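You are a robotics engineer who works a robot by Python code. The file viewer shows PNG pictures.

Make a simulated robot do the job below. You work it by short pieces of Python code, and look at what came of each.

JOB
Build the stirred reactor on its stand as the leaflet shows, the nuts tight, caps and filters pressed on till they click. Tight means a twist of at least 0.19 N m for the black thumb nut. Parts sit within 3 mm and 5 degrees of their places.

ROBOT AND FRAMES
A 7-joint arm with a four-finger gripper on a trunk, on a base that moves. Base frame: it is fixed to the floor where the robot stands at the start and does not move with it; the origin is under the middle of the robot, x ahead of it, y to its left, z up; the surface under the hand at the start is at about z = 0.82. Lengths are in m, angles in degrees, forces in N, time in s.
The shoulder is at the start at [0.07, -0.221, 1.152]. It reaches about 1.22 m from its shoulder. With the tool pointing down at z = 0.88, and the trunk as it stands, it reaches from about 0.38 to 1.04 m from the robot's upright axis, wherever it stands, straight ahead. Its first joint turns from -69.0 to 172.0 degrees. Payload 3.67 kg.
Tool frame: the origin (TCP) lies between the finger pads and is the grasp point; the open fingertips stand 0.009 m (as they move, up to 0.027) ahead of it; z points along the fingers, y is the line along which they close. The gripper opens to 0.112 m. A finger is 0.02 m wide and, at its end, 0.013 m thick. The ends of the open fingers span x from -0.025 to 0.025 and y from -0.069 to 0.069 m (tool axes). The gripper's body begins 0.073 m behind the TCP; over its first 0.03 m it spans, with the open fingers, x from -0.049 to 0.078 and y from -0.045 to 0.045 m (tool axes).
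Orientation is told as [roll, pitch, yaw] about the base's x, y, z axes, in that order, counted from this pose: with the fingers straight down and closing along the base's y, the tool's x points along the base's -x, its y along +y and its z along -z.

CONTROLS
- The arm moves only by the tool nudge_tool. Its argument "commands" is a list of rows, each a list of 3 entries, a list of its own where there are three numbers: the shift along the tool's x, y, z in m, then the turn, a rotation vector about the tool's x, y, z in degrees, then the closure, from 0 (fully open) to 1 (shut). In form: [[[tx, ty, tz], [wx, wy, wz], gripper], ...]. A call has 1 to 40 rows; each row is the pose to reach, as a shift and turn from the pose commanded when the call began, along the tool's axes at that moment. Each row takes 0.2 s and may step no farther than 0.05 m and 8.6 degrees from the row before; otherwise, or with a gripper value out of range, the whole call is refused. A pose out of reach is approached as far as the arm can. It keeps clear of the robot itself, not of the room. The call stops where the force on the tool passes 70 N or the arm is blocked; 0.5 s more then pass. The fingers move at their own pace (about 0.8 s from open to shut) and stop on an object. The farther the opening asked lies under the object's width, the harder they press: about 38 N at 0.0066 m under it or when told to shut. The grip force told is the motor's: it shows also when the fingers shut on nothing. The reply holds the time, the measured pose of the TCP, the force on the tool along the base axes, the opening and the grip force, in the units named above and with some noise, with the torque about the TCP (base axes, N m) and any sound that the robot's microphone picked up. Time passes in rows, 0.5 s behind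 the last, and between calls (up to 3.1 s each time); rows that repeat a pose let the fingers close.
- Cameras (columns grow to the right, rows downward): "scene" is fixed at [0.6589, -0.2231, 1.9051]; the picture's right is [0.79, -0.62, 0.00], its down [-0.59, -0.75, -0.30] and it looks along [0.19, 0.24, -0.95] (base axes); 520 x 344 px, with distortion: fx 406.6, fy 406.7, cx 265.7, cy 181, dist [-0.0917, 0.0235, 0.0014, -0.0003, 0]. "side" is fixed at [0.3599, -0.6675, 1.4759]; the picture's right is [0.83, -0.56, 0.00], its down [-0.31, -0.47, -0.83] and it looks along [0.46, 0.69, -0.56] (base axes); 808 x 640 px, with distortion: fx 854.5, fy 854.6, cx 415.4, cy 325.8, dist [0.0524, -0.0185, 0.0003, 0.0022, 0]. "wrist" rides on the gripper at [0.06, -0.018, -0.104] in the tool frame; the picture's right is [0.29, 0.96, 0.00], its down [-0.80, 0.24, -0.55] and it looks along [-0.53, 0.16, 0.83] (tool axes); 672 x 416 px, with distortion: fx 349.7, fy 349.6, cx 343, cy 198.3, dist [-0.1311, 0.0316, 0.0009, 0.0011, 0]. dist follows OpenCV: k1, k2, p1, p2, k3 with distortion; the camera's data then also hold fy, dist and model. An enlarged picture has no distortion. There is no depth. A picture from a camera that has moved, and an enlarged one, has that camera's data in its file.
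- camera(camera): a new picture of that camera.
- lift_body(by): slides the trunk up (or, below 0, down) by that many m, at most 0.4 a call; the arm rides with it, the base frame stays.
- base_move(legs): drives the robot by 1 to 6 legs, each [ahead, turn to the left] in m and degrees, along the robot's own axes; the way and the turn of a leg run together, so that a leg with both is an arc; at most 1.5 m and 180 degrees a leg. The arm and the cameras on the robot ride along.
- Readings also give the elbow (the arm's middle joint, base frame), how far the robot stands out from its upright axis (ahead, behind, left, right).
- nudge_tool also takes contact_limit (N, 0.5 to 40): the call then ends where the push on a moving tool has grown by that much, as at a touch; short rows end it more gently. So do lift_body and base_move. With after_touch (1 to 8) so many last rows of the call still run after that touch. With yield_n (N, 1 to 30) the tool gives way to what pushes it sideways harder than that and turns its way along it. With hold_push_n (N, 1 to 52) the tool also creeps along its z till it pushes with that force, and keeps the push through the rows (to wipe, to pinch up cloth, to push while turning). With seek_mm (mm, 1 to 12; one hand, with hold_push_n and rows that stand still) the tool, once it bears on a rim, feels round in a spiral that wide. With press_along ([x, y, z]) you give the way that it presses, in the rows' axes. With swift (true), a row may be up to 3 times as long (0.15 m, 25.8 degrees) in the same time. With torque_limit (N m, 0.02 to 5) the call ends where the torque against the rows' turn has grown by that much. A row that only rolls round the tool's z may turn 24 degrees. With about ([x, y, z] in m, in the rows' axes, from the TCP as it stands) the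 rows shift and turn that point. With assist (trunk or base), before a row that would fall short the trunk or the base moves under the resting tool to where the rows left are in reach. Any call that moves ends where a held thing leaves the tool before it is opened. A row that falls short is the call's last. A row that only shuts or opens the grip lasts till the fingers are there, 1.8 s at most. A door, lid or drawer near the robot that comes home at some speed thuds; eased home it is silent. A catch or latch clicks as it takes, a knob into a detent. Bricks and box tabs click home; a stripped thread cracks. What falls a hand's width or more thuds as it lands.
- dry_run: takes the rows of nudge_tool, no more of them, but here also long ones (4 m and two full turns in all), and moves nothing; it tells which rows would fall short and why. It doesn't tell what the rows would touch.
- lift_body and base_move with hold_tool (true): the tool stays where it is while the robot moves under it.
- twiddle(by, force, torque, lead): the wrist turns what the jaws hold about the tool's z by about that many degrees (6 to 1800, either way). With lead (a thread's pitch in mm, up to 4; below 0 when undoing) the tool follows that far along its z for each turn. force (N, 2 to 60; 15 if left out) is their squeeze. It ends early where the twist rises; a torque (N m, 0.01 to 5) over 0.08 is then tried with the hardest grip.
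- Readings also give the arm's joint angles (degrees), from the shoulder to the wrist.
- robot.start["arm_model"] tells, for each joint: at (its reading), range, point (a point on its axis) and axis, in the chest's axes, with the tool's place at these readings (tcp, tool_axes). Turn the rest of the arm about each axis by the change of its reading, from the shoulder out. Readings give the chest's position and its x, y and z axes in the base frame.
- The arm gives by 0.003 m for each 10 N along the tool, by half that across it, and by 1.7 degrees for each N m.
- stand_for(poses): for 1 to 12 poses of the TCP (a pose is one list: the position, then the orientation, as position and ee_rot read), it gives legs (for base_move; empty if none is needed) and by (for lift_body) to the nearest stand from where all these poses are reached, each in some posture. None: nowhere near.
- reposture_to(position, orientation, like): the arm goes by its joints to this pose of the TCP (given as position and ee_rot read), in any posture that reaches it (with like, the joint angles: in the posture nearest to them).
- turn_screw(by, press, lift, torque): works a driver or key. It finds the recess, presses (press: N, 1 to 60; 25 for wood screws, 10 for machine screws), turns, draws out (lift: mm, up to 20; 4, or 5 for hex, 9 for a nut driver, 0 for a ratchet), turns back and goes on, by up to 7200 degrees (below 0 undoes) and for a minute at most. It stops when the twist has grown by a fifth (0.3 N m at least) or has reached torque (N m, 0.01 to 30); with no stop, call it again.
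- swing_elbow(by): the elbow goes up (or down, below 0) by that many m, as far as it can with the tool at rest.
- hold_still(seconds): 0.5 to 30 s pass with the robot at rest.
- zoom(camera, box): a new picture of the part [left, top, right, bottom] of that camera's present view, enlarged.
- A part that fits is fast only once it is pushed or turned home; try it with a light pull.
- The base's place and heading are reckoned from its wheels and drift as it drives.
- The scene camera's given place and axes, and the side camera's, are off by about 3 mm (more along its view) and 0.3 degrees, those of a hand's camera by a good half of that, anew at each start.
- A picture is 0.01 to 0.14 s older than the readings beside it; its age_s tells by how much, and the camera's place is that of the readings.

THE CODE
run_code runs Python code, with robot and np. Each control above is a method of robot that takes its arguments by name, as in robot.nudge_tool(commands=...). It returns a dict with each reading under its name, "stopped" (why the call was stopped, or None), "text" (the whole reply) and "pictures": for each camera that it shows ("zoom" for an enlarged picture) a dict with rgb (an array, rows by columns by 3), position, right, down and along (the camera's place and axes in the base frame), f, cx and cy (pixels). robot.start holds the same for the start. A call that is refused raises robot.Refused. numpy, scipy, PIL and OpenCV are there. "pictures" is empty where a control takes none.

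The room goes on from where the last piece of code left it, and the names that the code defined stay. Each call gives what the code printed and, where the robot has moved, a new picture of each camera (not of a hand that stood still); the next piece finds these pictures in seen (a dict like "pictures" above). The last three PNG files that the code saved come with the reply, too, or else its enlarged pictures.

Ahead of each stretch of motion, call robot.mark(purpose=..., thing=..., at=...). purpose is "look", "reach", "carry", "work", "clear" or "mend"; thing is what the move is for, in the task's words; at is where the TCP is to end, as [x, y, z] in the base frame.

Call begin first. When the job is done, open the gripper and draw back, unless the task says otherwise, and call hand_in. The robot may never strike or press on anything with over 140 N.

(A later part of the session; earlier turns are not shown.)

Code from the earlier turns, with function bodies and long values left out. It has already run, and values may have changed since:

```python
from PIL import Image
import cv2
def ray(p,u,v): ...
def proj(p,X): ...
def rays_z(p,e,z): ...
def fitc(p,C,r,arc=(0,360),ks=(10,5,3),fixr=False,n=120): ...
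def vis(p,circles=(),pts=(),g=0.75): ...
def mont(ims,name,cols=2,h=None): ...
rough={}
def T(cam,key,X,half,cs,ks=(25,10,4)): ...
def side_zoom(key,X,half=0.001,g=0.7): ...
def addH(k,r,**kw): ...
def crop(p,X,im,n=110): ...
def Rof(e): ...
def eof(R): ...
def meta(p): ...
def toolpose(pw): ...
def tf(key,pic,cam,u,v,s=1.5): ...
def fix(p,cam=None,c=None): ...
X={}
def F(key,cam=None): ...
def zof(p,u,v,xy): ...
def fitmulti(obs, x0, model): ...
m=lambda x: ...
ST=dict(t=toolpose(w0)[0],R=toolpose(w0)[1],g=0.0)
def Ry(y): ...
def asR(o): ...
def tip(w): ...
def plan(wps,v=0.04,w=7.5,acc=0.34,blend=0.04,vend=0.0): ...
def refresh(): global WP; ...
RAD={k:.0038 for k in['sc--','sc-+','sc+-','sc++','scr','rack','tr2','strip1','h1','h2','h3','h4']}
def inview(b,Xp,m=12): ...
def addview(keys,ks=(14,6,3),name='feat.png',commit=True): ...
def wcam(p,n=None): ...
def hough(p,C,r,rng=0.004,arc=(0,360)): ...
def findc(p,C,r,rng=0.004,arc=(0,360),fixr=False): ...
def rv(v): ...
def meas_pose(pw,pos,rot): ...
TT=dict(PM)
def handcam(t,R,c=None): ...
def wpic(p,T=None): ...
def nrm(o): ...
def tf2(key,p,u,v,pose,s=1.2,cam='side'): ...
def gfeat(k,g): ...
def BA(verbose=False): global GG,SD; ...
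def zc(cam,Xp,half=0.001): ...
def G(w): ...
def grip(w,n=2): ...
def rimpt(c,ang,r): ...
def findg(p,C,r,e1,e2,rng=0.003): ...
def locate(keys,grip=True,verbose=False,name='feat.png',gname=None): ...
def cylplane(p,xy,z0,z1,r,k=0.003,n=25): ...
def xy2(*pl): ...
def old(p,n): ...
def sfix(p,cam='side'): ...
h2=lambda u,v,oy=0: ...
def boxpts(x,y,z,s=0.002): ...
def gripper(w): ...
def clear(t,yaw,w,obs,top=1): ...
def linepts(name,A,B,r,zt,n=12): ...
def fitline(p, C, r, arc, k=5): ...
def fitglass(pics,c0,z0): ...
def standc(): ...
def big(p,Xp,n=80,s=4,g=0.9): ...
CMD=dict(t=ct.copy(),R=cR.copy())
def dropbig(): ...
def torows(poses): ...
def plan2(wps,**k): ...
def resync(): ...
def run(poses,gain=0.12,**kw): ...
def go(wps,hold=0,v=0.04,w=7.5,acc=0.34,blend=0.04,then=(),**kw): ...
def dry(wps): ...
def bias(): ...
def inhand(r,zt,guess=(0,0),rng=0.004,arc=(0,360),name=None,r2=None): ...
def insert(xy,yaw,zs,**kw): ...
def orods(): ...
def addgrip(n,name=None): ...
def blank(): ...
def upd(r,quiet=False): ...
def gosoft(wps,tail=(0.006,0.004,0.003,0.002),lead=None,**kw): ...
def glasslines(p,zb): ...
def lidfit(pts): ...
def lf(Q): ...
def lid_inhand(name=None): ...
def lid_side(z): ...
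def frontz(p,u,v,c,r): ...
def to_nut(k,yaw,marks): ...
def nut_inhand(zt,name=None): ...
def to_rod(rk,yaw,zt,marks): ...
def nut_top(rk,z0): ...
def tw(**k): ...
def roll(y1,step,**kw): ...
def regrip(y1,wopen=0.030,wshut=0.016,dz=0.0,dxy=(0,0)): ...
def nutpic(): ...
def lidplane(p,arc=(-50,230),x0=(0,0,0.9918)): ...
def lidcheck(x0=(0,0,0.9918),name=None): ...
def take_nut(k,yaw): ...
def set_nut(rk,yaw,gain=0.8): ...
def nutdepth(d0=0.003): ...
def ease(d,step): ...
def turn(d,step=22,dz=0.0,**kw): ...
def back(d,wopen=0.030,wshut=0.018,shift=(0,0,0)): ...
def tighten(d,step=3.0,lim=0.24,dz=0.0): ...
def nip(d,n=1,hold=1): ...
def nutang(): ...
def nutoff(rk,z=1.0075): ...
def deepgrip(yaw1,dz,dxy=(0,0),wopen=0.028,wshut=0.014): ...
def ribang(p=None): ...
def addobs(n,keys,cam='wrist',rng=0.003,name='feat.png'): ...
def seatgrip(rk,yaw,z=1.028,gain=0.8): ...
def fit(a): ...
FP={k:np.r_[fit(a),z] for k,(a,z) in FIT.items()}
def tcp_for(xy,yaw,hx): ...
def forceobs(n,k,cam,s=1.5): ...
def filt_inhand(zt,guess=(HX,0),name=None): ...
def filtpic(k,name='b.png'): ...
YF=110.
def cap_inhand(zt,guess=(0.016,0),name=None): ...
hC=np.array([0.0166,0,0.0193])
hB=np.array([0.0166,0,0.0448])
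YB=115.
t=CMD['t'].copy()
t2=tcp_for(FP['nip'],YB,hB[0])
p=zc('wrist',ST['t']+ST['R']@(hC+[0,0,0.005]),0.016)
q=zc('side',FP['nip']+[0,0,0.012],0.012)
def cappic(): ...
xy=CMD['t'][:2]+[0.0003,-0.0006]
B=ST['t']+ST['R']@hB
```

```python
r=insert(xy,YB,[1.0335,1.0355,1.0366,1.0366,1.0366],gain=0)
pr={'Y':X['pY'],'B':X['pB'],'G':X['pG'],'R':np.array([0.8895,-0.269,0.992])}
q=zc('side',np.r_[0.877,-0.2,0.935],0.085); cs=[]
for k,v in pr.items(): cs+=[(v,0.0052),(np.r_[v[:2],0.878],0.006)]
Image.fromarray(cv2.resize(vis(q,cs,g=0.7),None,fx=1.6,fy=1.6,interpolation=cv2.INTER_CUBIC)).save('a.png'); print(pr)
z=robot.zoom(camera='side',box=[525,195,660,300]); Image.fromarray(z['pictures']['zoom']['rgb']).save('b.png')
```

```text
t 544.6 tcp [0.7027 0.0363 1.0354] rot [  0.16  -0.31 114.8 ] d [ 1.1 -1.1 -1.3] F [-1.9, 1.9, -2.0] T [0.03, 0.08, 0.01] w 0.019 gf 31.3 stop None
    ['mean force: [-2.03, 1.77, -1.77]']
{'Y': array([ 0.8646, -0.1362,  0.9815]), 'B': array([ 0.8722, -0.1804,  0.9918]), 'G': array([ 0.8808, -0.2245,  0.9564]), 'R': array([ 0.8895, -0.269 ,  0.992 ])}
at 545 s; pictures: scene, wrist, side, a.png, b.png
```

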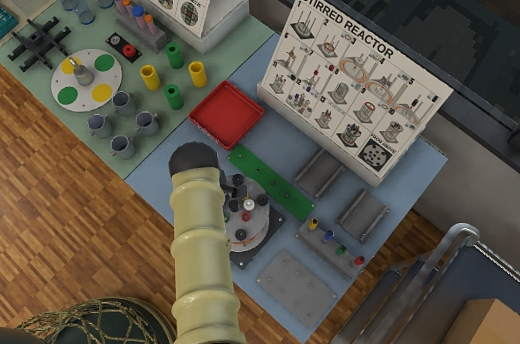

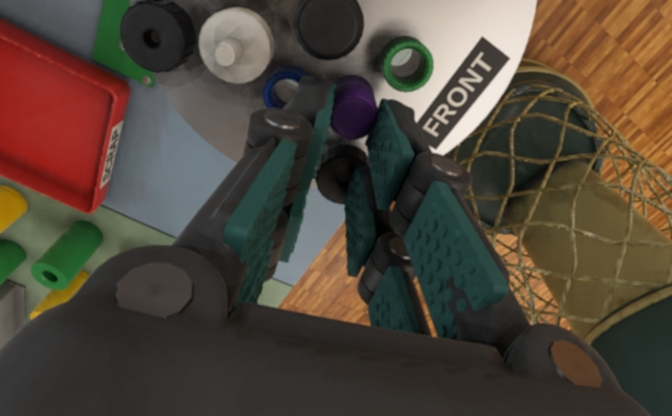

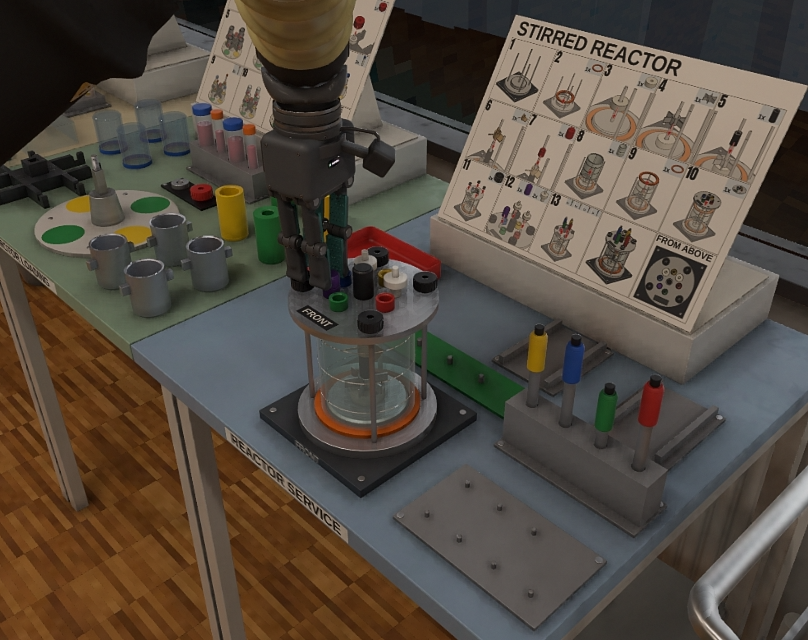

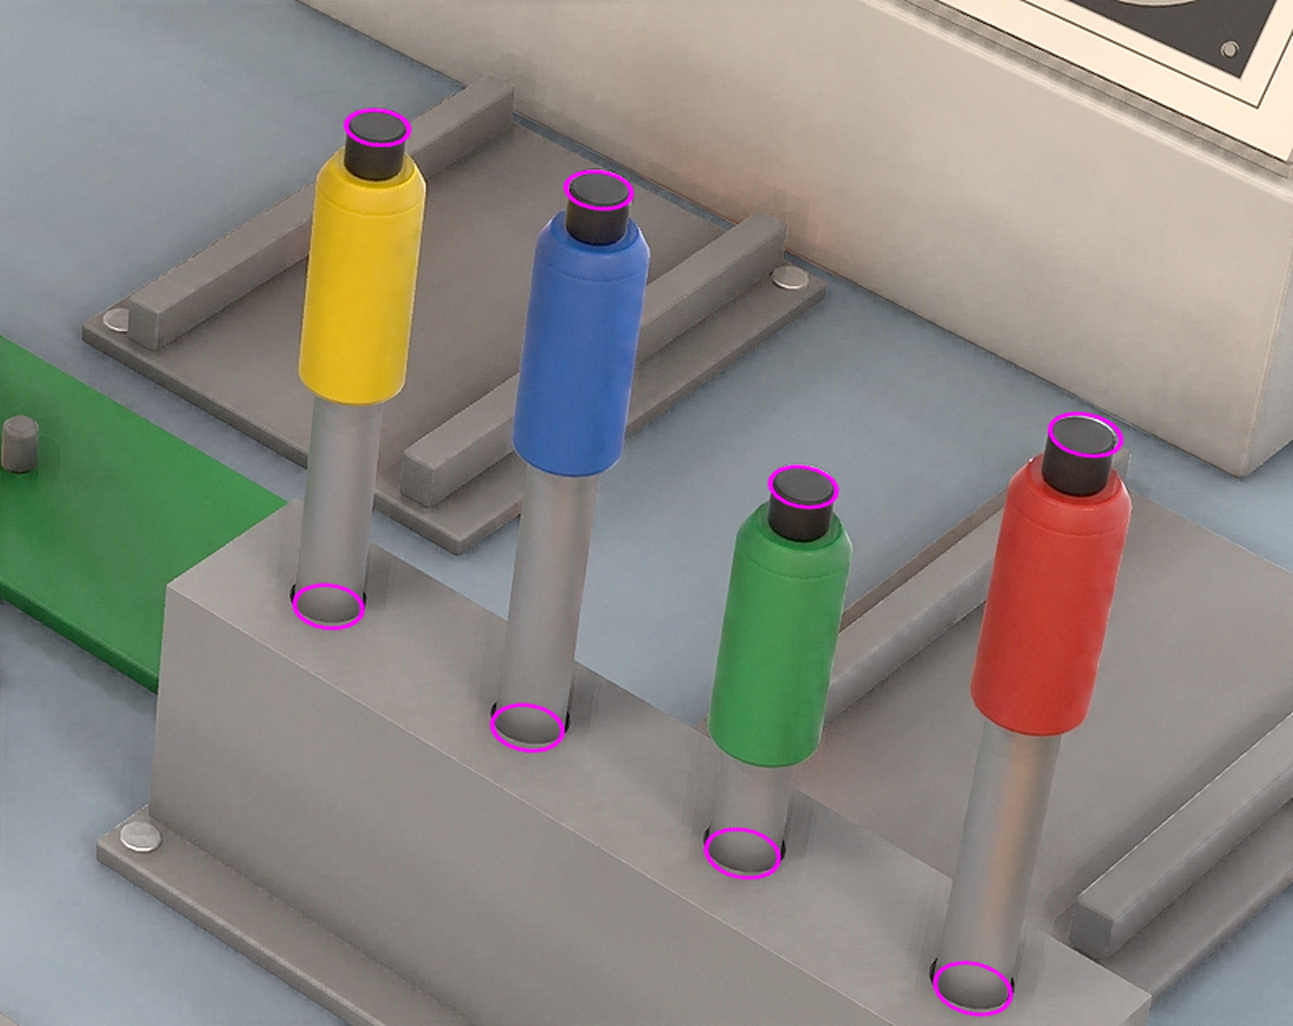

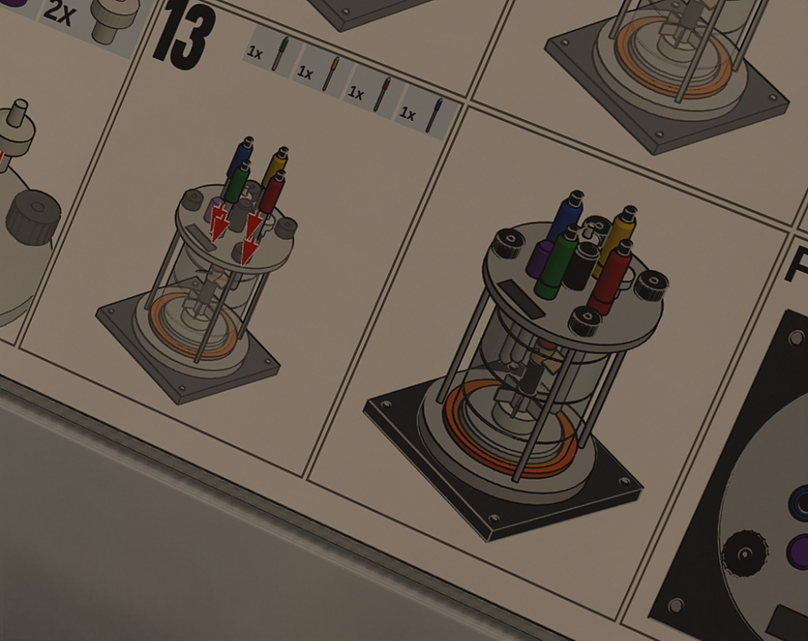

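```python
q=zc('side',X['pB']-[0,0,0.05],0.04); Image.fromarray(vis(q,[(X['pB']-[0,0,dz],rr) for dz,rr in((0.008,0.007),(0.013,0.009),(0.052,0.009))]+[(X['pY']-[0,0,dz],rr) for dz,rr in((0.008,0.007),(0.013,0.009),(0.052,0.009))],g=0.7)).save('b.png')
robot.mark(purpose='clear',thing='purple cap',at=[*CMD['t'][:2],1.075])
Rq=asR(YB); r=run([(np.r_[xy,1.0366],Rq,G(0.027))],gain=0)
YP=10.; c=X['pB'][:2]; t=CMD['t'].copy()
robot.mark(purpose='reach',thing='blue probe',at=[*c,0.991])
gosoft([([t[0],t[1],1.088],YB-3,None),([*c,1.088],YP+8,None),([*c,1.021],YP,None)],acc=0.25,blend=0.035)
n=locate(['pB','pY','pG','scr','rack'],name='a.png'); print('bias',bias()*1000,'probe in tool',ST['R'].T@(X['pB']-ST['t'])*1000)
```

```text
t 545.4 tcp [0.7031 0.035  1.0369] rot [ -0.     0.07 114.75] d [ 0.7 -2.2  0.1] F [-0.5, -0.3, -0.7] T [-0.01, -0.01, -0.02] w 0.0264 gf 0.2 stop None
    ['mean force: [-0.73, 0.42, -0.67]']
    err [-0.2 -0.2  0.3] [-0.06 -0.03 -0.25]
t 550.3 tcp [ 0.8701 -0.1798  1.0205] rot [-0.07 -0.14 10.16] d [-0.3 -0.4  1.2] F [-0.2, -0.1, 0.7] T [-0.01, -0.01, -0.03] w 0.0264 gf 0.1 stop None
    err [-2.1  0.6 -0.5] [-0.04 -0.15  0.16]
pB [-0.05 -0.12  0.  ] 10.1 0.028 True | pY [-0.79  2.91  0.  ] 10.5 0.103 False | pG [-0.27 -0.02  0.  ] 10.1 0.048 True | rack [-0.29  0.08  0.  ] 7.4 0.031 True | 
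side screws 0 [10.   5.9]
cost 159.8 n 447 wrist [ 1.7286 -0.3526  0.7508] [-0.2126 -0.0876 -0.0945] sd [0.08 0.33 0.5 ]
plate screw [ 0.8374 -0.1219  0.8257] pose errs {60: [np.float64(-0.3), np.float64(0.7), np.float64(0.2)], 61: [np.float64(0.2), np.float64(-0.3), np.float64(-0.6)], 62: [np.float64(0.4), np.float64(-0.1), np.float64(-0.4)], 63: [np.float64(0.2), np.float64(0.0), np.float64(-0.1)]}
tool [ 0.8703 -0.1798  1.0204] [-0.08 -0.16 10.15]
bias [-1.649   0.5397 -0.5109] probe in tool [-1.7623 -0.983  28.6982]
at 550 s; pictures: scene, wrist, side, b.png, a.png
```

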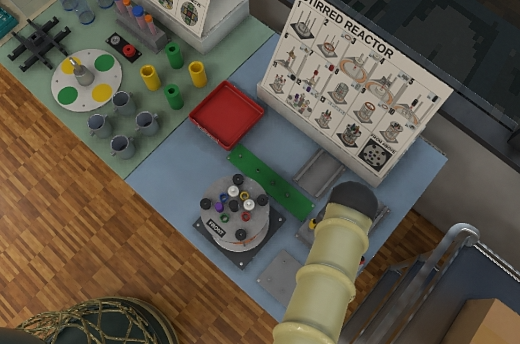

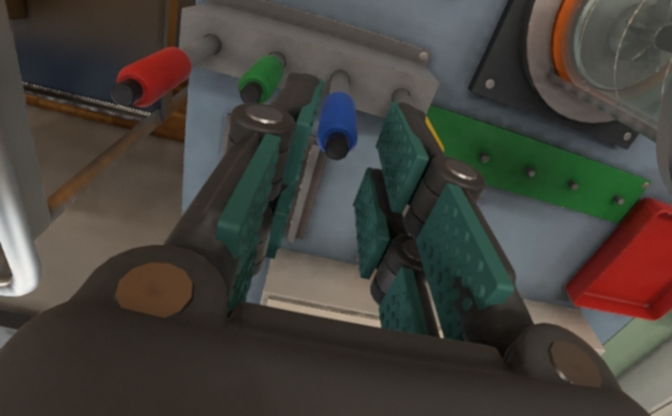

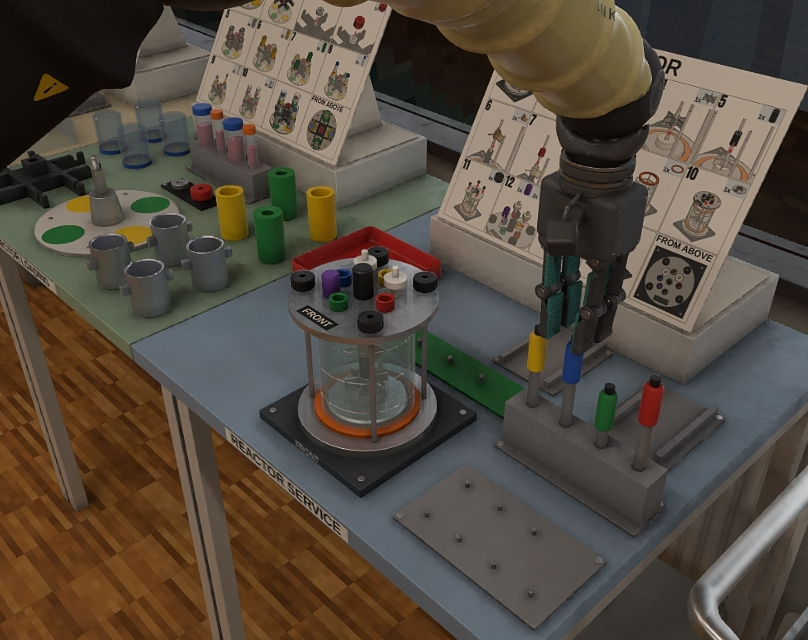

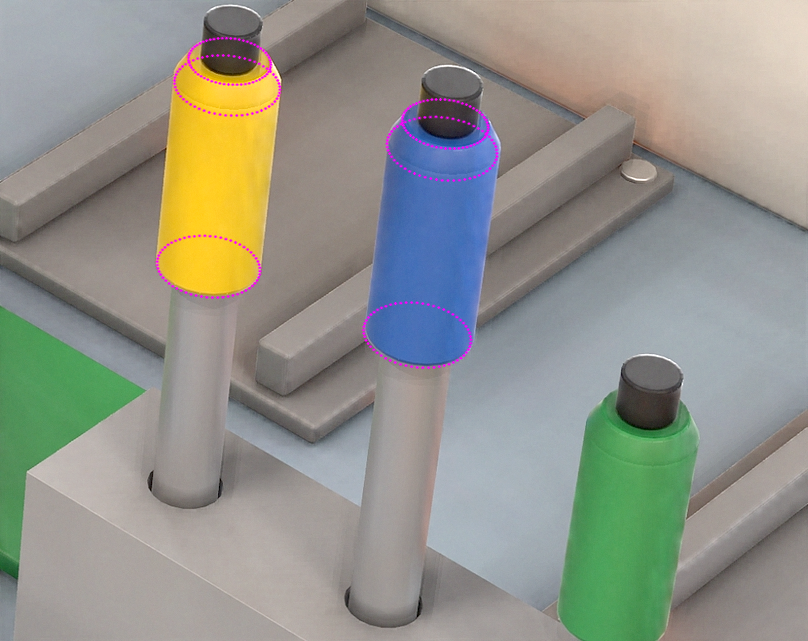

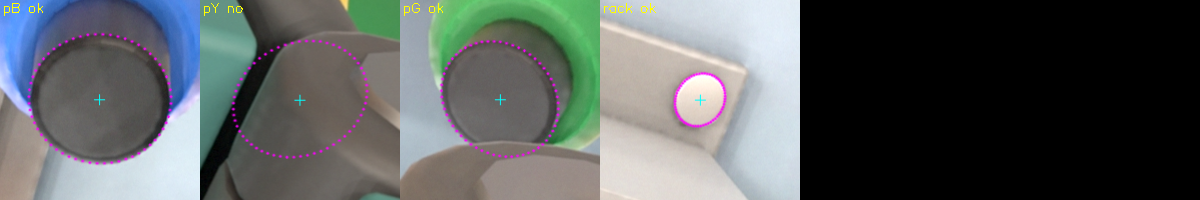

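```python
rough['pR']=np.array([0.8892,-0.2688,0.992]); RAD['pR']=0.0052
forceobs(63,'pR','wrist',1.0); forceobs(0,'pR','side',1.0); BA(); ST['t'],ST['R']=TT[63]; print(X['pR'])
def take_probe(k,yaw,gain=0.7):
    CMD['t']=CMD['t']+gain*bias(); c=X[k][:2]; z=X[k][2]-0.0008
    go([([*c,z+0.016],yaw,None),([*c,z],yaw,None)],v=0.008,acc=0.6,blend=0.004,then=[G(0.018),G(0.0095),G(0.0095)])
def nub_inhand(zt=0.0,name=None):
    C0=ST['t']+ST['R']@[0,0,zt]; p=zc('wrist',C0,0.012); C,rr,e=findc(p,C0,0.0051,0.002)
    o,d=ray(p,*proj(p,C)[0]); oo=ST['R'].T@(o-ST['t']); dd=ST['R'].T@d; s=-np.dot(oo[:2],dd[:2])/np.dot(dd[:2],dd[:2]); Q=oo+s*dd
    print('nub top in tool',np.round(Q*1000,2),round(rr*2000,2),round(e,3))
    if name: Image.fromarray(vis(p,[(C,rr)],g=0.6)).save(name)
    return Q[2]
take_probe('pB',YP); zn=nub_inhand(-0.0008,'a.png')
```

```text
pR wrist [-0.45  0.4   0.  ] 10.15 0.046
pR side [-0.62 -0.36  0.  ] 9.8 0.035
cost 159.9 n 449 wrist [ 1.7282 -0.3495  0.7474] [-0.2121 -0.0873 -0.0948] sd [0.08 0.33 0.5 ]
plate screw [ 0.8374 -0.1219  0.8257] pose errs {60: [np.float64(-0.3), np.float64(0.7), np.float64(0.2)], 61: [np.float64(0.2), np.float64(-0.3), np.float64(-0.6)], 62: [np.float64(0.4), np.float64(-0.1), np.float64(-0.4)], 63: [np.float64(0.2), np.float64(0.0), np.float64(0.0)]}
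[ 0.8891 -0.2687  0.9915]
t 552.8 tcp [ 0.8734 -0.1799  0.9914] rot [-0.08 -0.14 10.18] d [-2.1  0.5 -0.7] F [-0.1, 0.7, 0.2] T [-0.02, -0.03, 0.01] w 0.0147 gf 27.9 stop None
    ['mean force: [-0.1, -0.15, -0.2]']
    err [1.2 0.5 0.5] [-0.05 -0.15  0.18]
nub top in tool [-0.03 -0.12 -0.1 ] 10.04 0.03
at 553 s; pictures: scene, wrist, side, a.png
```

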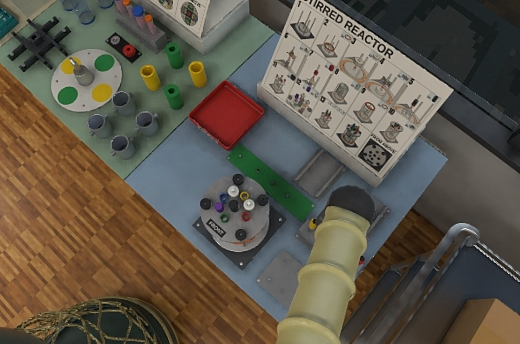

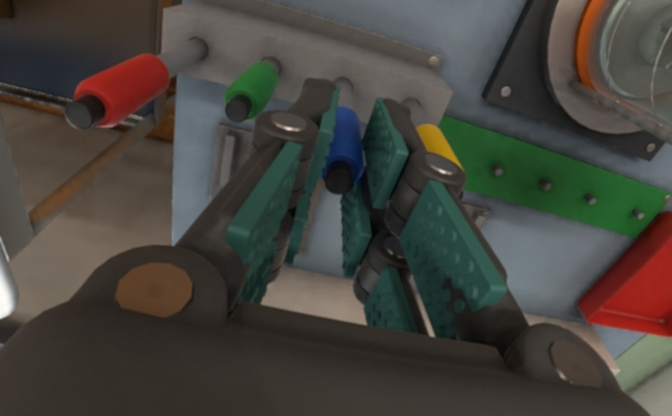

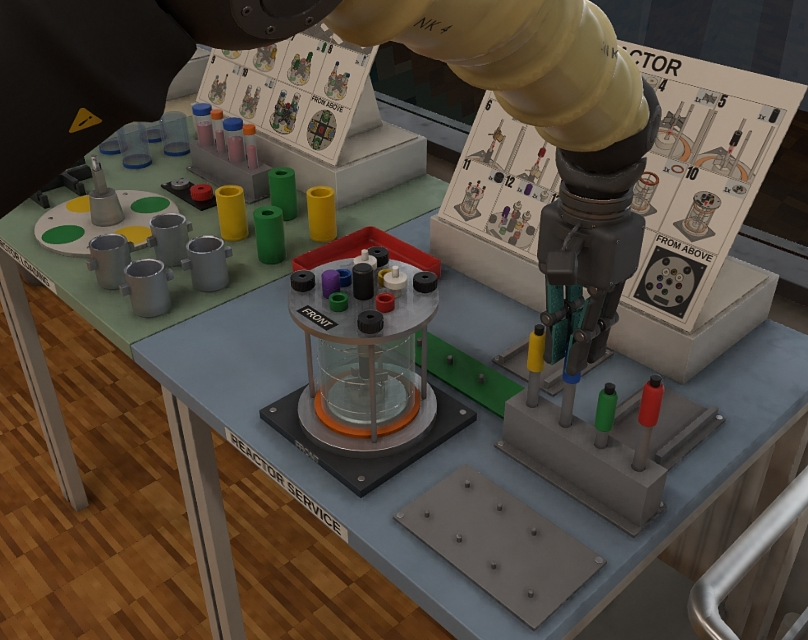

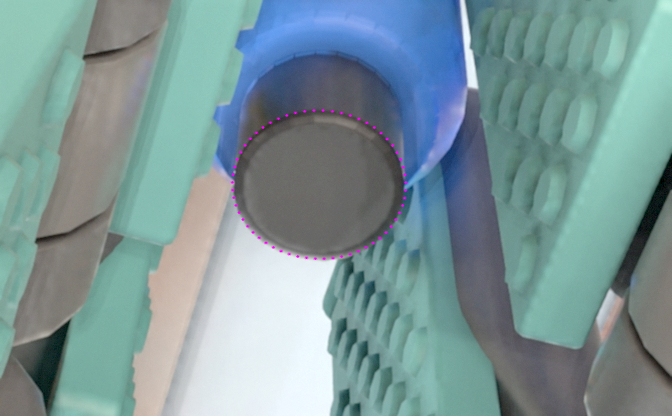

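```python
def carry_probe(k,port,yaw0,yaw1,ztip,via=None,name='probe',check=False):
    Lm=X[k][2]-0.8225; c=X[port][:2]; t=CMD['t'].copy(); Ra=CMD['R'].copy(); g=ST['g']
    ps=[(t+[0,0,s],Ra,g) for s in np.cumsum([0.003,0.006,0.009,0.012,0.015,0.018])]
    zc_=ztip+Lm; zh=1.004+0.004+Lm; tail=(0.007,0.005,0.003,0.002); T=sum(tail)
    wps=[([t[0],t[1],zc_],yaw0+0.25*(yaw1-yaw0),None)]+([([*via,zc_],yaw0+0.7*(yaw1-yaw0),None)] if via is not None else [])+[([*c,zc_],yaw1,None),([*c,zh+T],yaw1,None)]
    CMD['t']=ps[-1][0].copy(); p2=plan2(wps,v=0.04,w=7.5,acc=0.3,blend=0.02); CMD['t']=t
    ps+=p2+[(np.r_[c,zh+T-s],p2[-1][1],g) for s in np.cumsum(tail)]
    d=robot.dry_run(commands=torows(ps)); print(len(ps),d['text'][:200])
    if check: return ps
    robot.mark(purpose='carry',thing=name,at=[*c,1.055]); return run(ps)
ps=carry_probe('pB','Pblu',YP,-34.6,1.052,check=True); print(np.round([p[0] for p in ps],3)); blank()
```

```text
24 every row is in reach
[[ 0.872 -0.18   0.994]
 [ 0.872 -0.18   1.   ]
 [ 0.872 -0.18   1.009]
 [ 0.872 -0.18   1.021]
 [ 0.872 -0.18   1.036]
 [ 0.872 -0.18   1.054]
 [ 0.872 -0.18   1.066]
 [ 0.872 -0.18   1.089]
 [ 0.872 -0.18   1.125]
 [ 0.872 -0.18   1.164]
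 [ 0.872 -0.18   1.203]
 [ 0.857 -0.157  1.221]
 [ 0.835 -0.124  1.221]
 [ 0.814 -0.091  1.221]
 [ 0.792 -0.058  1.221]
 [ 0.771 -0.026  1.221]
 [ 0.75   0.006  1.221]
 [ 0.735  0.029  1.22 ]
 [ 0.731  0.035  1.204]
 [ 0.731  0.035  1.194]
 [ 0.731  0.035  1.187]
 [ 0.731  0.035  1.182]
 [ 0.731  0.035  1.179]
 [ 0.731  0.035  1.177]]
at 553 s; pictures: scene, wrist, side, none.png
```

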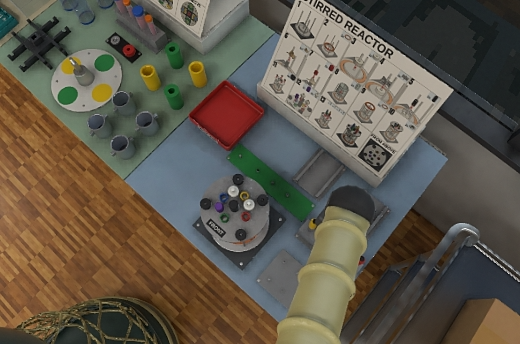

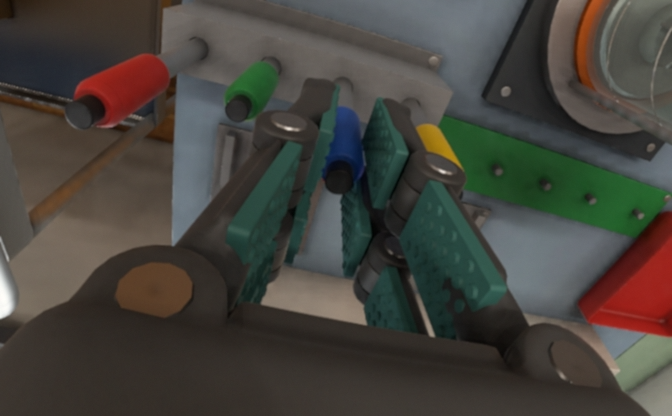

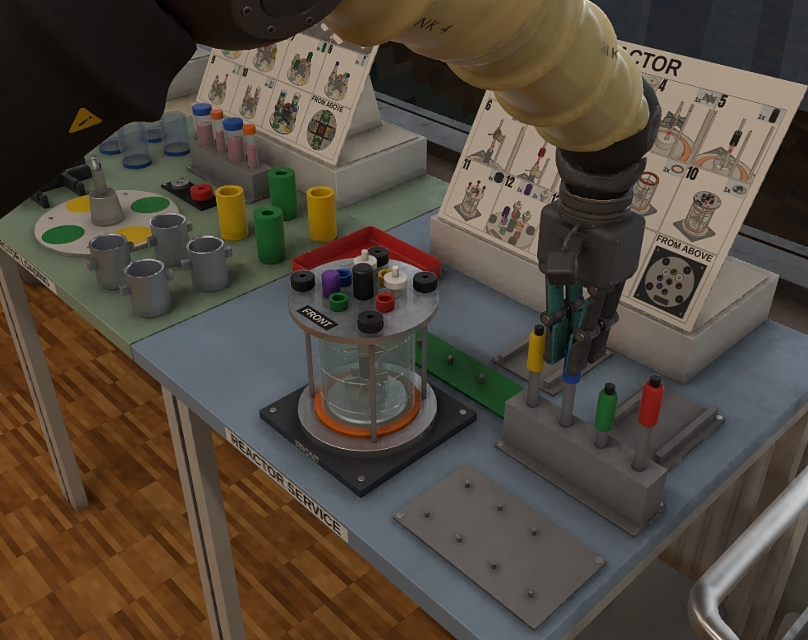

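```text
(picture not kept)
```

```python
r=carry_probe('pB','Pblu',YP,-34.6,1.052,name='blue probe')
n=locate(['Pgrn','Pred','N--','N-+','sc--'],name='c.png'); print('bias',bias()*1000)
zn2=nub_inhand(zn)
def tippics(port,Lt):
    A=lambda s:ST['t']+ST['R']@[0,0,s]
    cs=[(A(Lt),0.006),(A(Lt-0.01),0.006),(X[port],0.0095)]
    p=zc('wrist',X[port]+[0,0,0.008],0.014); q=zc('side',X[port]+[0,0,0.012],0.012)
    Image.fromarray(cv2.resize(vis(p,cs,g=0.8),None,fx=1.5,fy=1.5,interpolation=cv2.INTER_CUBIC)).save('a.png'); Image.fromarray(cv2.resize(vis(q,cs,g=0.8),None,fx=1.5,fy=1.5,interpolation=cv2.INTER_CUBIC)).save('b.png')
    print('tip',A(Lt),'off',(A(Lt)-X[port])*1000); return p,q
p,q=tippics('Pblu',0.162)
```

```text
24 every row is in reach
t 557.9 tcp [0.7336 0.035  1.1787] rot [ -0.14   0.11 -34.65] d [-1.  -1.8  0.9] F [0.3, 0.2, -0.9] T [0.03, -0.01, 0.02] w 0.0147 gf 23.2 stop None
    err [2.1 0.2 1.4] [-0.05  0.17 -0.05]
Pgrn [ 0.21 -0.22  0.  ] 19.4 0.02 True | Pred [ 0.21 -0.11  0.  ] 19.3 0.048 True | N-- [0.42 0.09 0.  ] 6.8 0.04 True | sc-- [2.07 1.29 0.  ] 7.6 0.198 False | 
cost 160.6 n 452 wrist [ 1.733  -0.3469  0.7529] [-0.2103 -0.0888 -0.0944] sd [0.08 0.33 0.5 ]
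plate screw [ 0.8374 -0.1219  0.8257] pose errs {61: [np.float64(0.2), np.float64(-0.3), np.float64(-0.6)], 62: [np.float64(0.4), np.float64(-0.2), np.float64(-0.4)], 63: [np.float64(0.2), np.float64(0.0), np.float64(0.0)], 64: [np.float64(-0.3), np.float64(0.0), np.float64(0.1)]}
tool [0.7333 0.035  1.1787] [ -0.14   0.12 -34.66]
bias [1.6033 0.2193 1.3258]
nub top in tool [-0.02 -0.07  0.07] 10.1 0.036
tip [0.7328 0.0349 1.0167] off [ 1.3351  0.1091 13.0576]
at 558 s; pictures: scene, wrist, side, c.png, a.png, b.png
```

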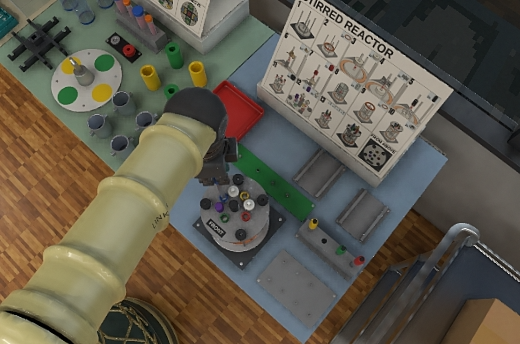

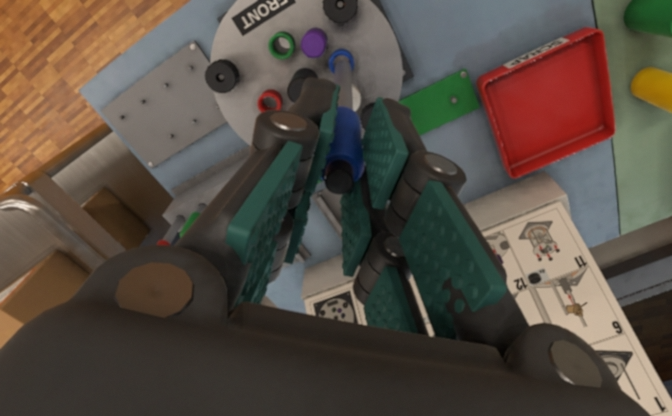

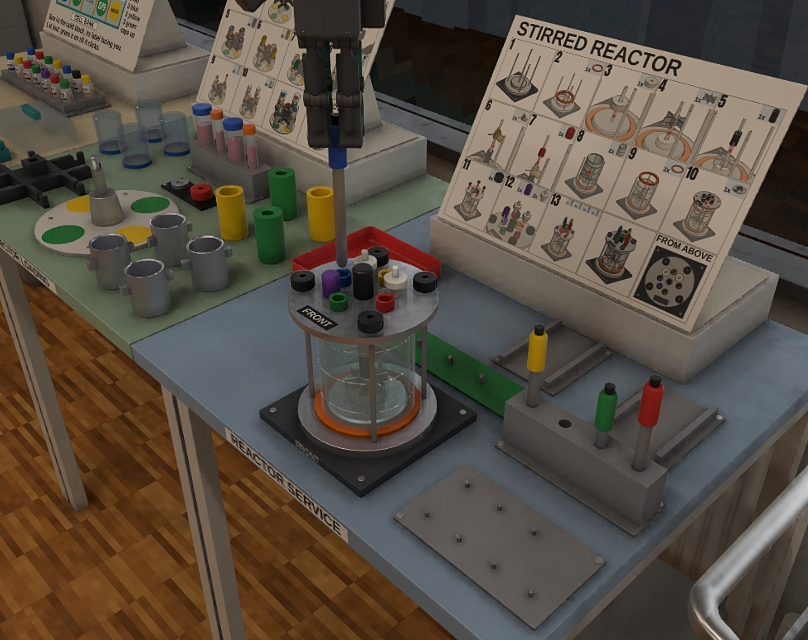

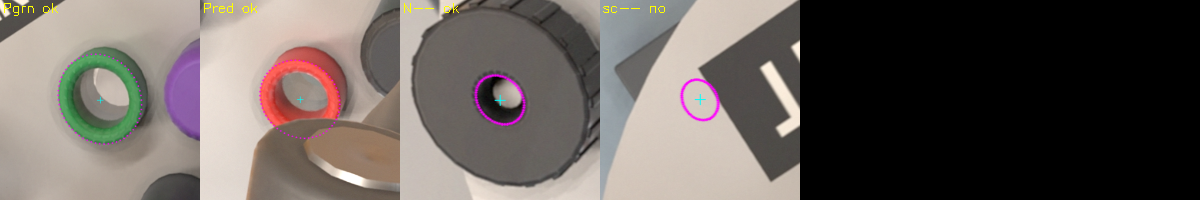

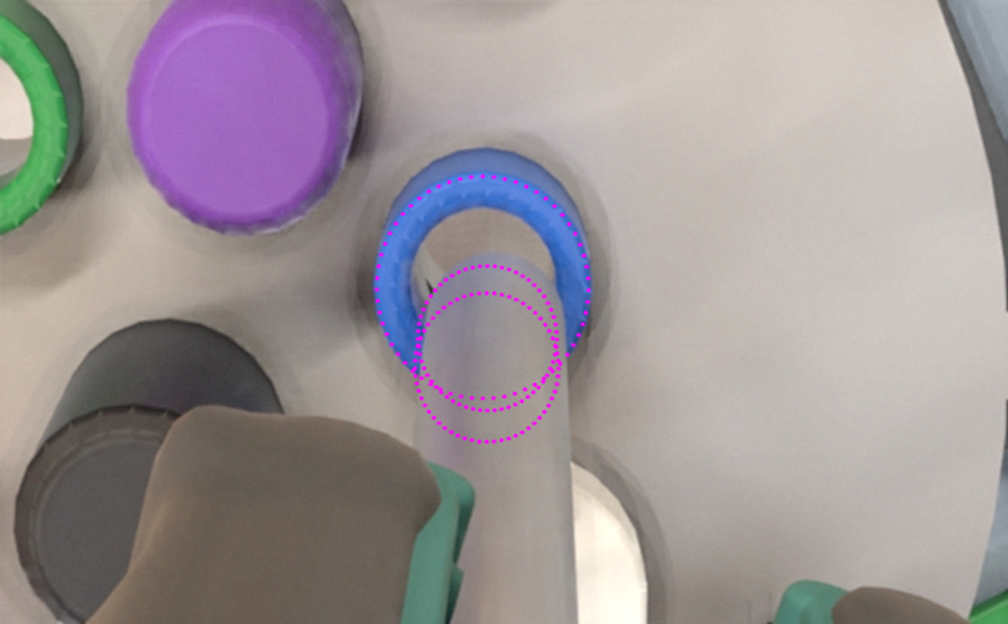

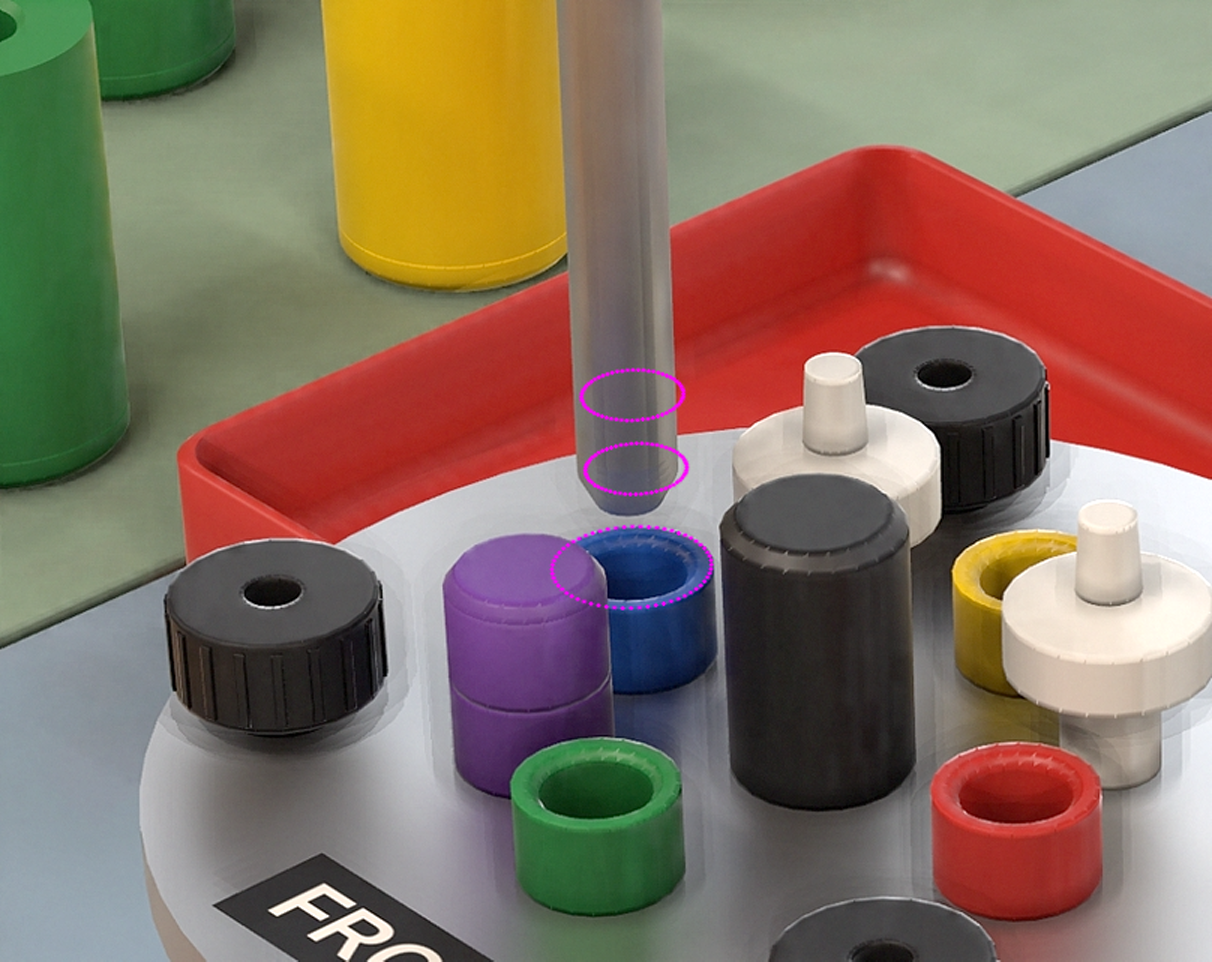

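```python
def slide_in(port,yaw,e0,zend=1.0535,lim=7,gain=0.7):
    """e0: where the hand must stand, from the port's axis, for the tip to be centred"""
    CMD['t']=CMD['t']+gain*bias(); c=X[port][:2]; z0=ST['t'][2]; Rq=asR(float(yaw)); e0=np.array(e0,float)
    zs=[z0-0.003]+list(np.linspace(z0-0.007,1.062,int(np.ceil((z0-0.069)%1/0.005))+1))+[1.059,1.0568,1.055,zend]
    ps=[(np.r_[c+e0*np.clip((z-1.004)/(z0-0.012-1.004),0,1),z],Rq,ST['g']) for z in zs]
    return run(ps,contact_limit=lim,gain=0)
r=slide_in('Pblu',-34.6,[0.0011,-0.0006])
def seatpic(port):
    q=zc('side',X[port]+[0,0,0.015],0.012); Image.fromarray(cv2.resize(vis(q,[(X[port],0.0095)],g=0.8),None,fx=1.5,fy=1.5,interpolation=cv2.INTER_CUBIC)).save('b.png')
seatpic('Pblu'); nub_inhand(zn)
```

```text
t 563.7 tcp [0.732  0.0357 1.0553] rot [ -0.08   0.02 -34.65] d [-1.8 -0.8  0. ] F [-1.2, 1.2, 6.4] T [-0.07, 0.02, -0.01] w 0.0147 gf 23.0 stop None
nub top in tool [-0.02 -0.06  0.19] 10.15 0.041
at 564 s; pictures: scene, wrist, side, b.png
```

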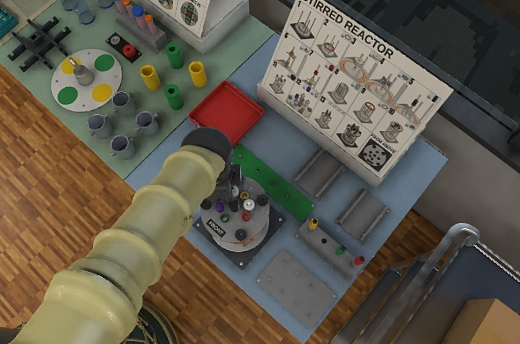

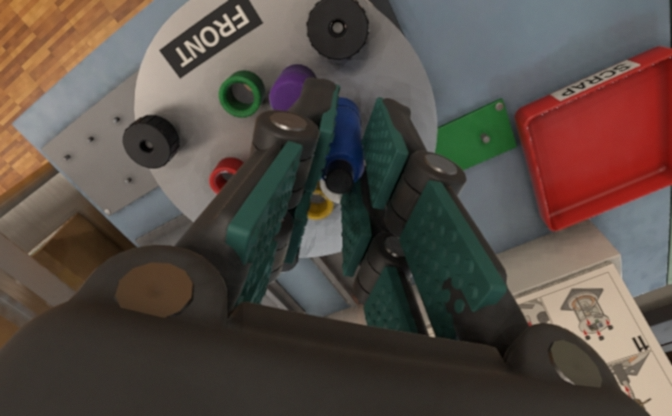

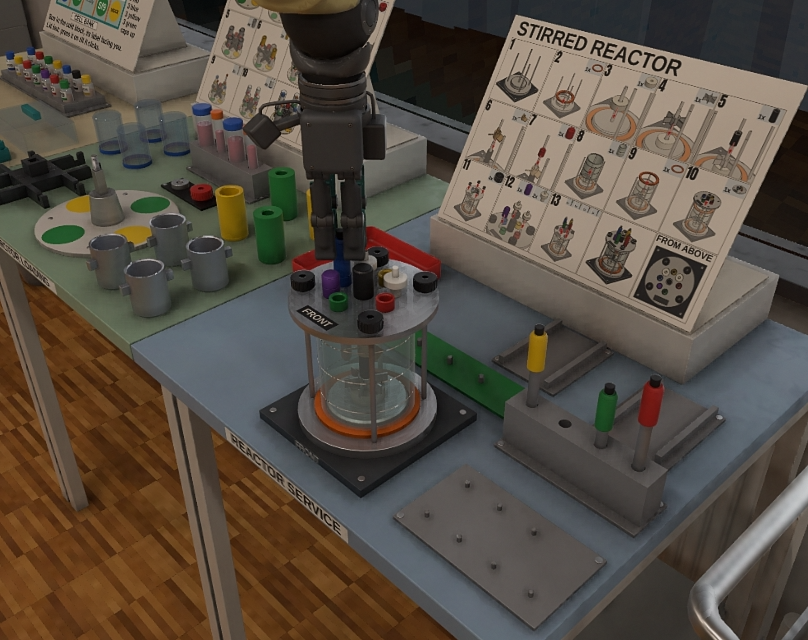

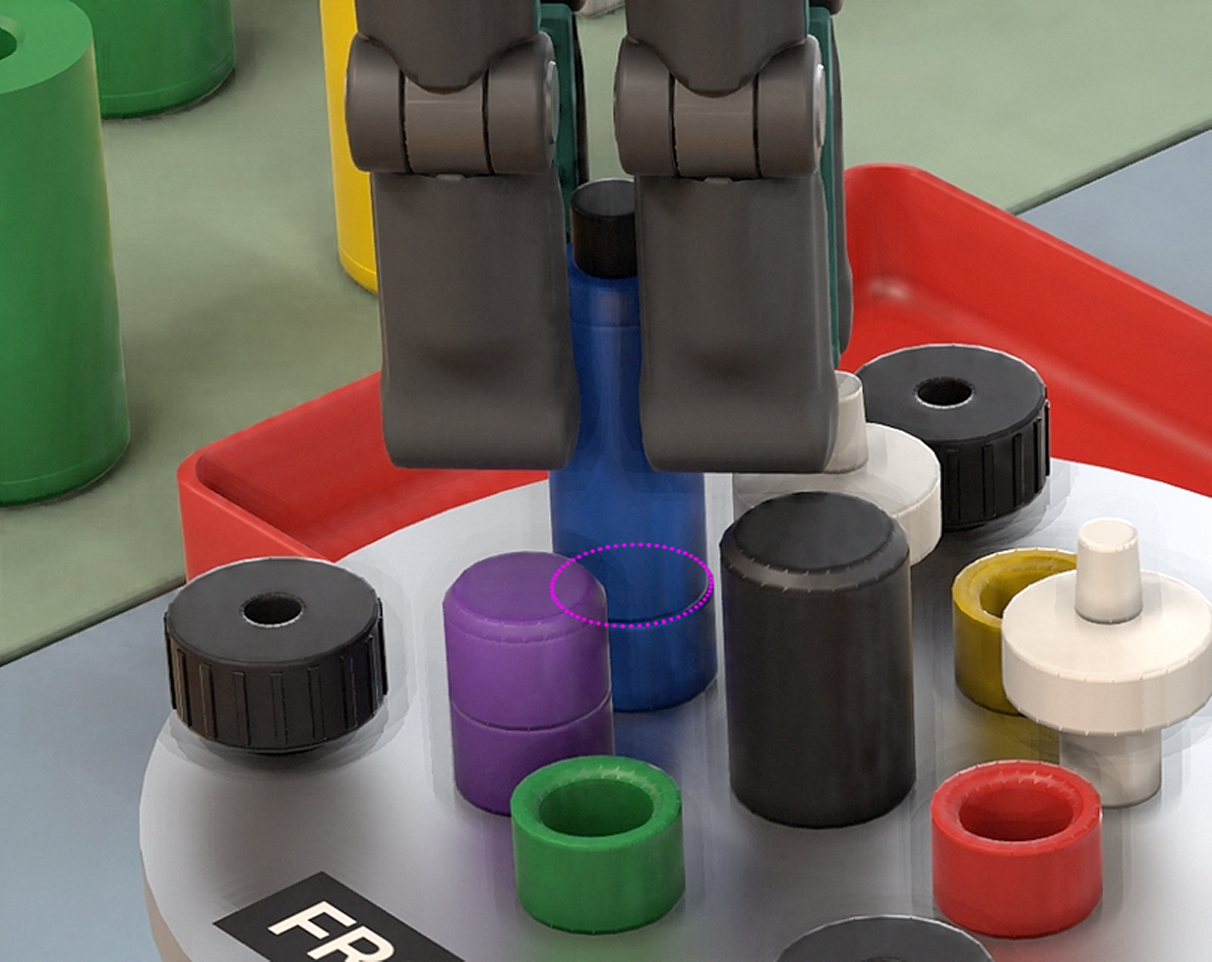

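```python
def to_probe(k,yaw,name,prev,marks):
    t=CMD['t'].copy(); y0=eof(CMD['R'])[2]; Rq=CMD['R'].copy()
    robot.mark(purpose='clear',thing=prev,at=[t[0],t[1],1.10])
    run([(t+[0,0,0.0018],Rq,ST['g']),(t+[0,0,0.0018],Rq,G(0.026))],gain=0)
    c=X[k][:2]; robot.mark(purpose='reach',thing=name,at=[*c,X[k][2]-0.001])
    gosoft([([t[0],t[1],1.108],y0,None),([*c,1.10],yaw-3,None),([*c,X[k][2]+0.029],yaw,None)],acc=0.25,blend=0.025)
    n=locate(marks,name='a.png'); print('bias',bias()*1000,'probe in tool',ST['R'].T@(X[k]-ST['t'])*1000)
to_probe('pY',YP,'yellow probe','blue probe',['pY','pG','pR','rack','sc+-'])
```

```text
t 564.4 tcp [0.7313 0.0352 1.0541] rot [ -0.06   0.13 -34.62] d [0.8 0.1 0. ] F [-0.5, 0.6, 1.0] T [0.0, 0.0, -0.01] w 0.0251 gf 0.0 stop None
    err [-0.5  0.6 -1.2] [ 0.03  0.14 -0.02]
t 567.9 tcp [ 0.8651 -0.1361  1.0107] rot [0.18 0.15 9.85] d [-0.7 -1.4  0.7] F [-0.2, 0.8, -0.3] T [-0.03, 0.03, 0.0] w 0.0251 gf 0.0 stop None
    err [0.5 0.1 0.2] [ 0.15  0.18 -0.15]
pY [-0.32  0.05  0.  ] 10.1 0.038 True | pG [-0.12 -0.08  0.  ] 10.1 0.043 True | rack [-0.2  0.2  0. ] 7.4 0.029 True | sc+- [-0.28  0.12  0.  ] 7.6 0.034 True | 
side screws 0 [2.  2.4]
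cost 161.3 n 456 wrist [ 1.733  -0.3477  0.7609] [-0.2107 -0.0896 -0.0934] sd [0.08 0.33 0.5 ]
plate screw [ 0.8374 -0.1218  0.8257] pose errs {62: [np.float64(0.4), np.float64(-0.2), np.float64(-0.4)], 63: [np.float64(0.2), np.float64(-0.0), np.float64(0.1)], 64: [np.float64(-0.3), np.float64(0.0), np.float64(0.1)], 65: [np.float64(0.2), np.float64(-0.1), np.float64(-0.1)]}
tool [ 0.8653 -0.1361  1.0106] [0.17 0.15 9.85]
bias [0.6829 0.0094 0.0926] probe in tool [ 0.7337  0.0113 29.1143]
at 568 s; pictures: scene, wrist, side, a.png
```

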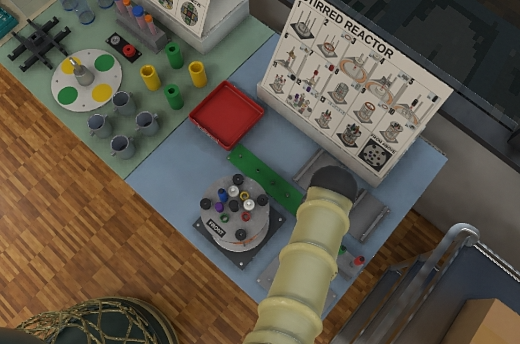

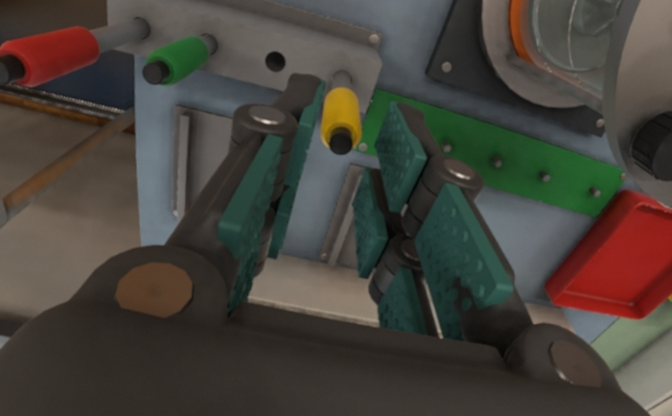

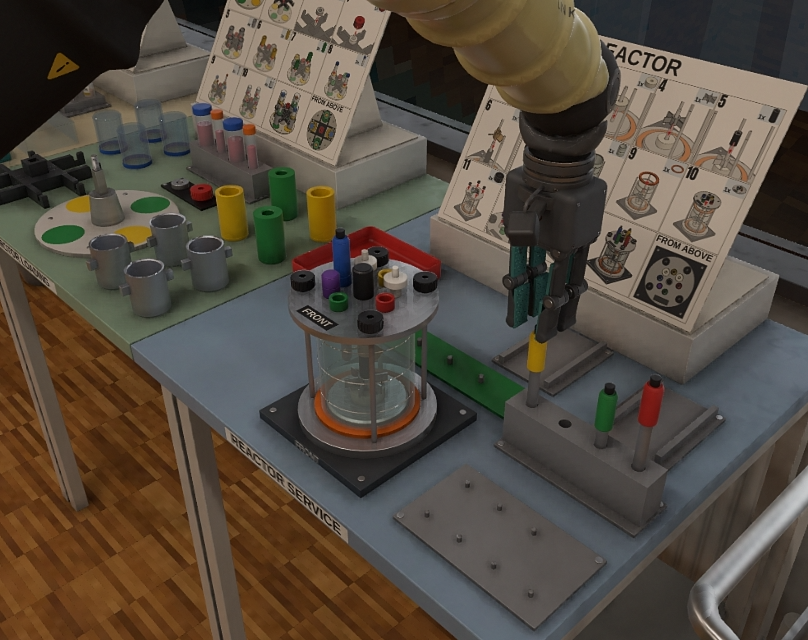

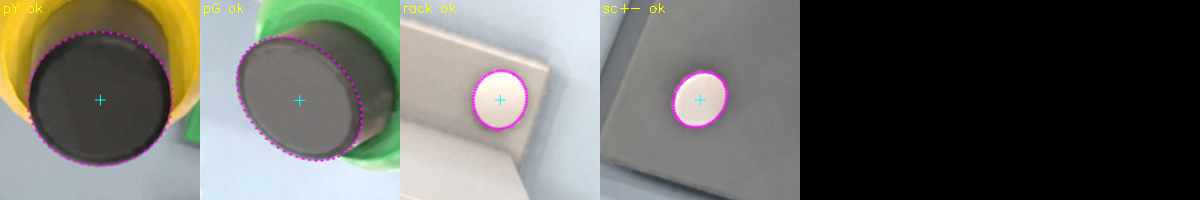

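```python
take_probe('pY',YP); zn=nub_inhand(-0.0005)
assert abs(ST['w']-0.0147)<0.001 and abs(zn)<0.003
r=carry_probe('pY','Pyel',YP,-34.6,1.045,name='yellow probe')
n=locate(['Pgrn','N--','N-+','N++'],name='c.png'); print('bias',bias()*1000)
zn2=nub_inhand(zn)
p,q=tippics('Pyel',X['pY'][2]-0.8298)
```

```text
t 570.8 tcp [ 0.8646 -0.1358  0.9806] rot [0.02 0.08 9.73] d [ 0.  -0.8 -0.9] F [0.3, -0.2, 0.0] T [-0.01, -0.02, 0.02] w 0.0153 gf 22.6 stop None
    ['mean force: [-0.15, -0.1, -0.06]']
    err [ 0.1  0.4 -0.1] [ 0.    0.08 -0.27]
nub top in tool [ 0.02  0.06 -0.94] 10.29 0.041
22 every row is in reach
t 575.4 tcp [0.7719 0.0085 1.166 ] rot [ -0.07   0.18 -34.39] d [ 0.6  0.7 -0.3] F [-0.3, -0.2, 0.3] T [-0.01, -0.02, -0.01] w 0.0153 gf 22.8 stop None
    err [ 0.8  0.9 -1. ] [0.05 0.18 0.21]
N-- [ 0.22 -0.64  0.  ] 7.0 0.091 False | N++ [ 0.25 -0.38  0.  ] 6.8 0.033 True | 
cost 161.6 n 457 wrist [ 1.732  -0.3463  0.7564] [-0.2097 -0.0891 -0.0926] sd [0.08 0.33 0.5 ]
plate screw [ 0.8374 -0.1218  0.8257] pose errs {63: [np.float64(0.2), np.float64(-0.0), np.float64(0.1)], 64: [np.float64(-0.3), np.float64(0.0), np.float64(0.1)], 65: [np.float64(0.2), np.float64(-0.1), np.float64(-0.1)], 66: [np.float64(-0.2), np.float64(0.3), np.float64(-0.0)]}
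tool [0.7717 0.0088 1.1659] [ -0.06   0.19 -34.38]
bias [ 0.5485  1.0838 -0.9494]
nub top in tool [ 0.02  0.06 -1.06] 10.22 0.044
tip [0.7712 0.0089 1.0142] off [ 0.1516  1.3432 10.5533]
at 575 s; pictures: scene, wrist, side, c.png, a.png, b.png
```

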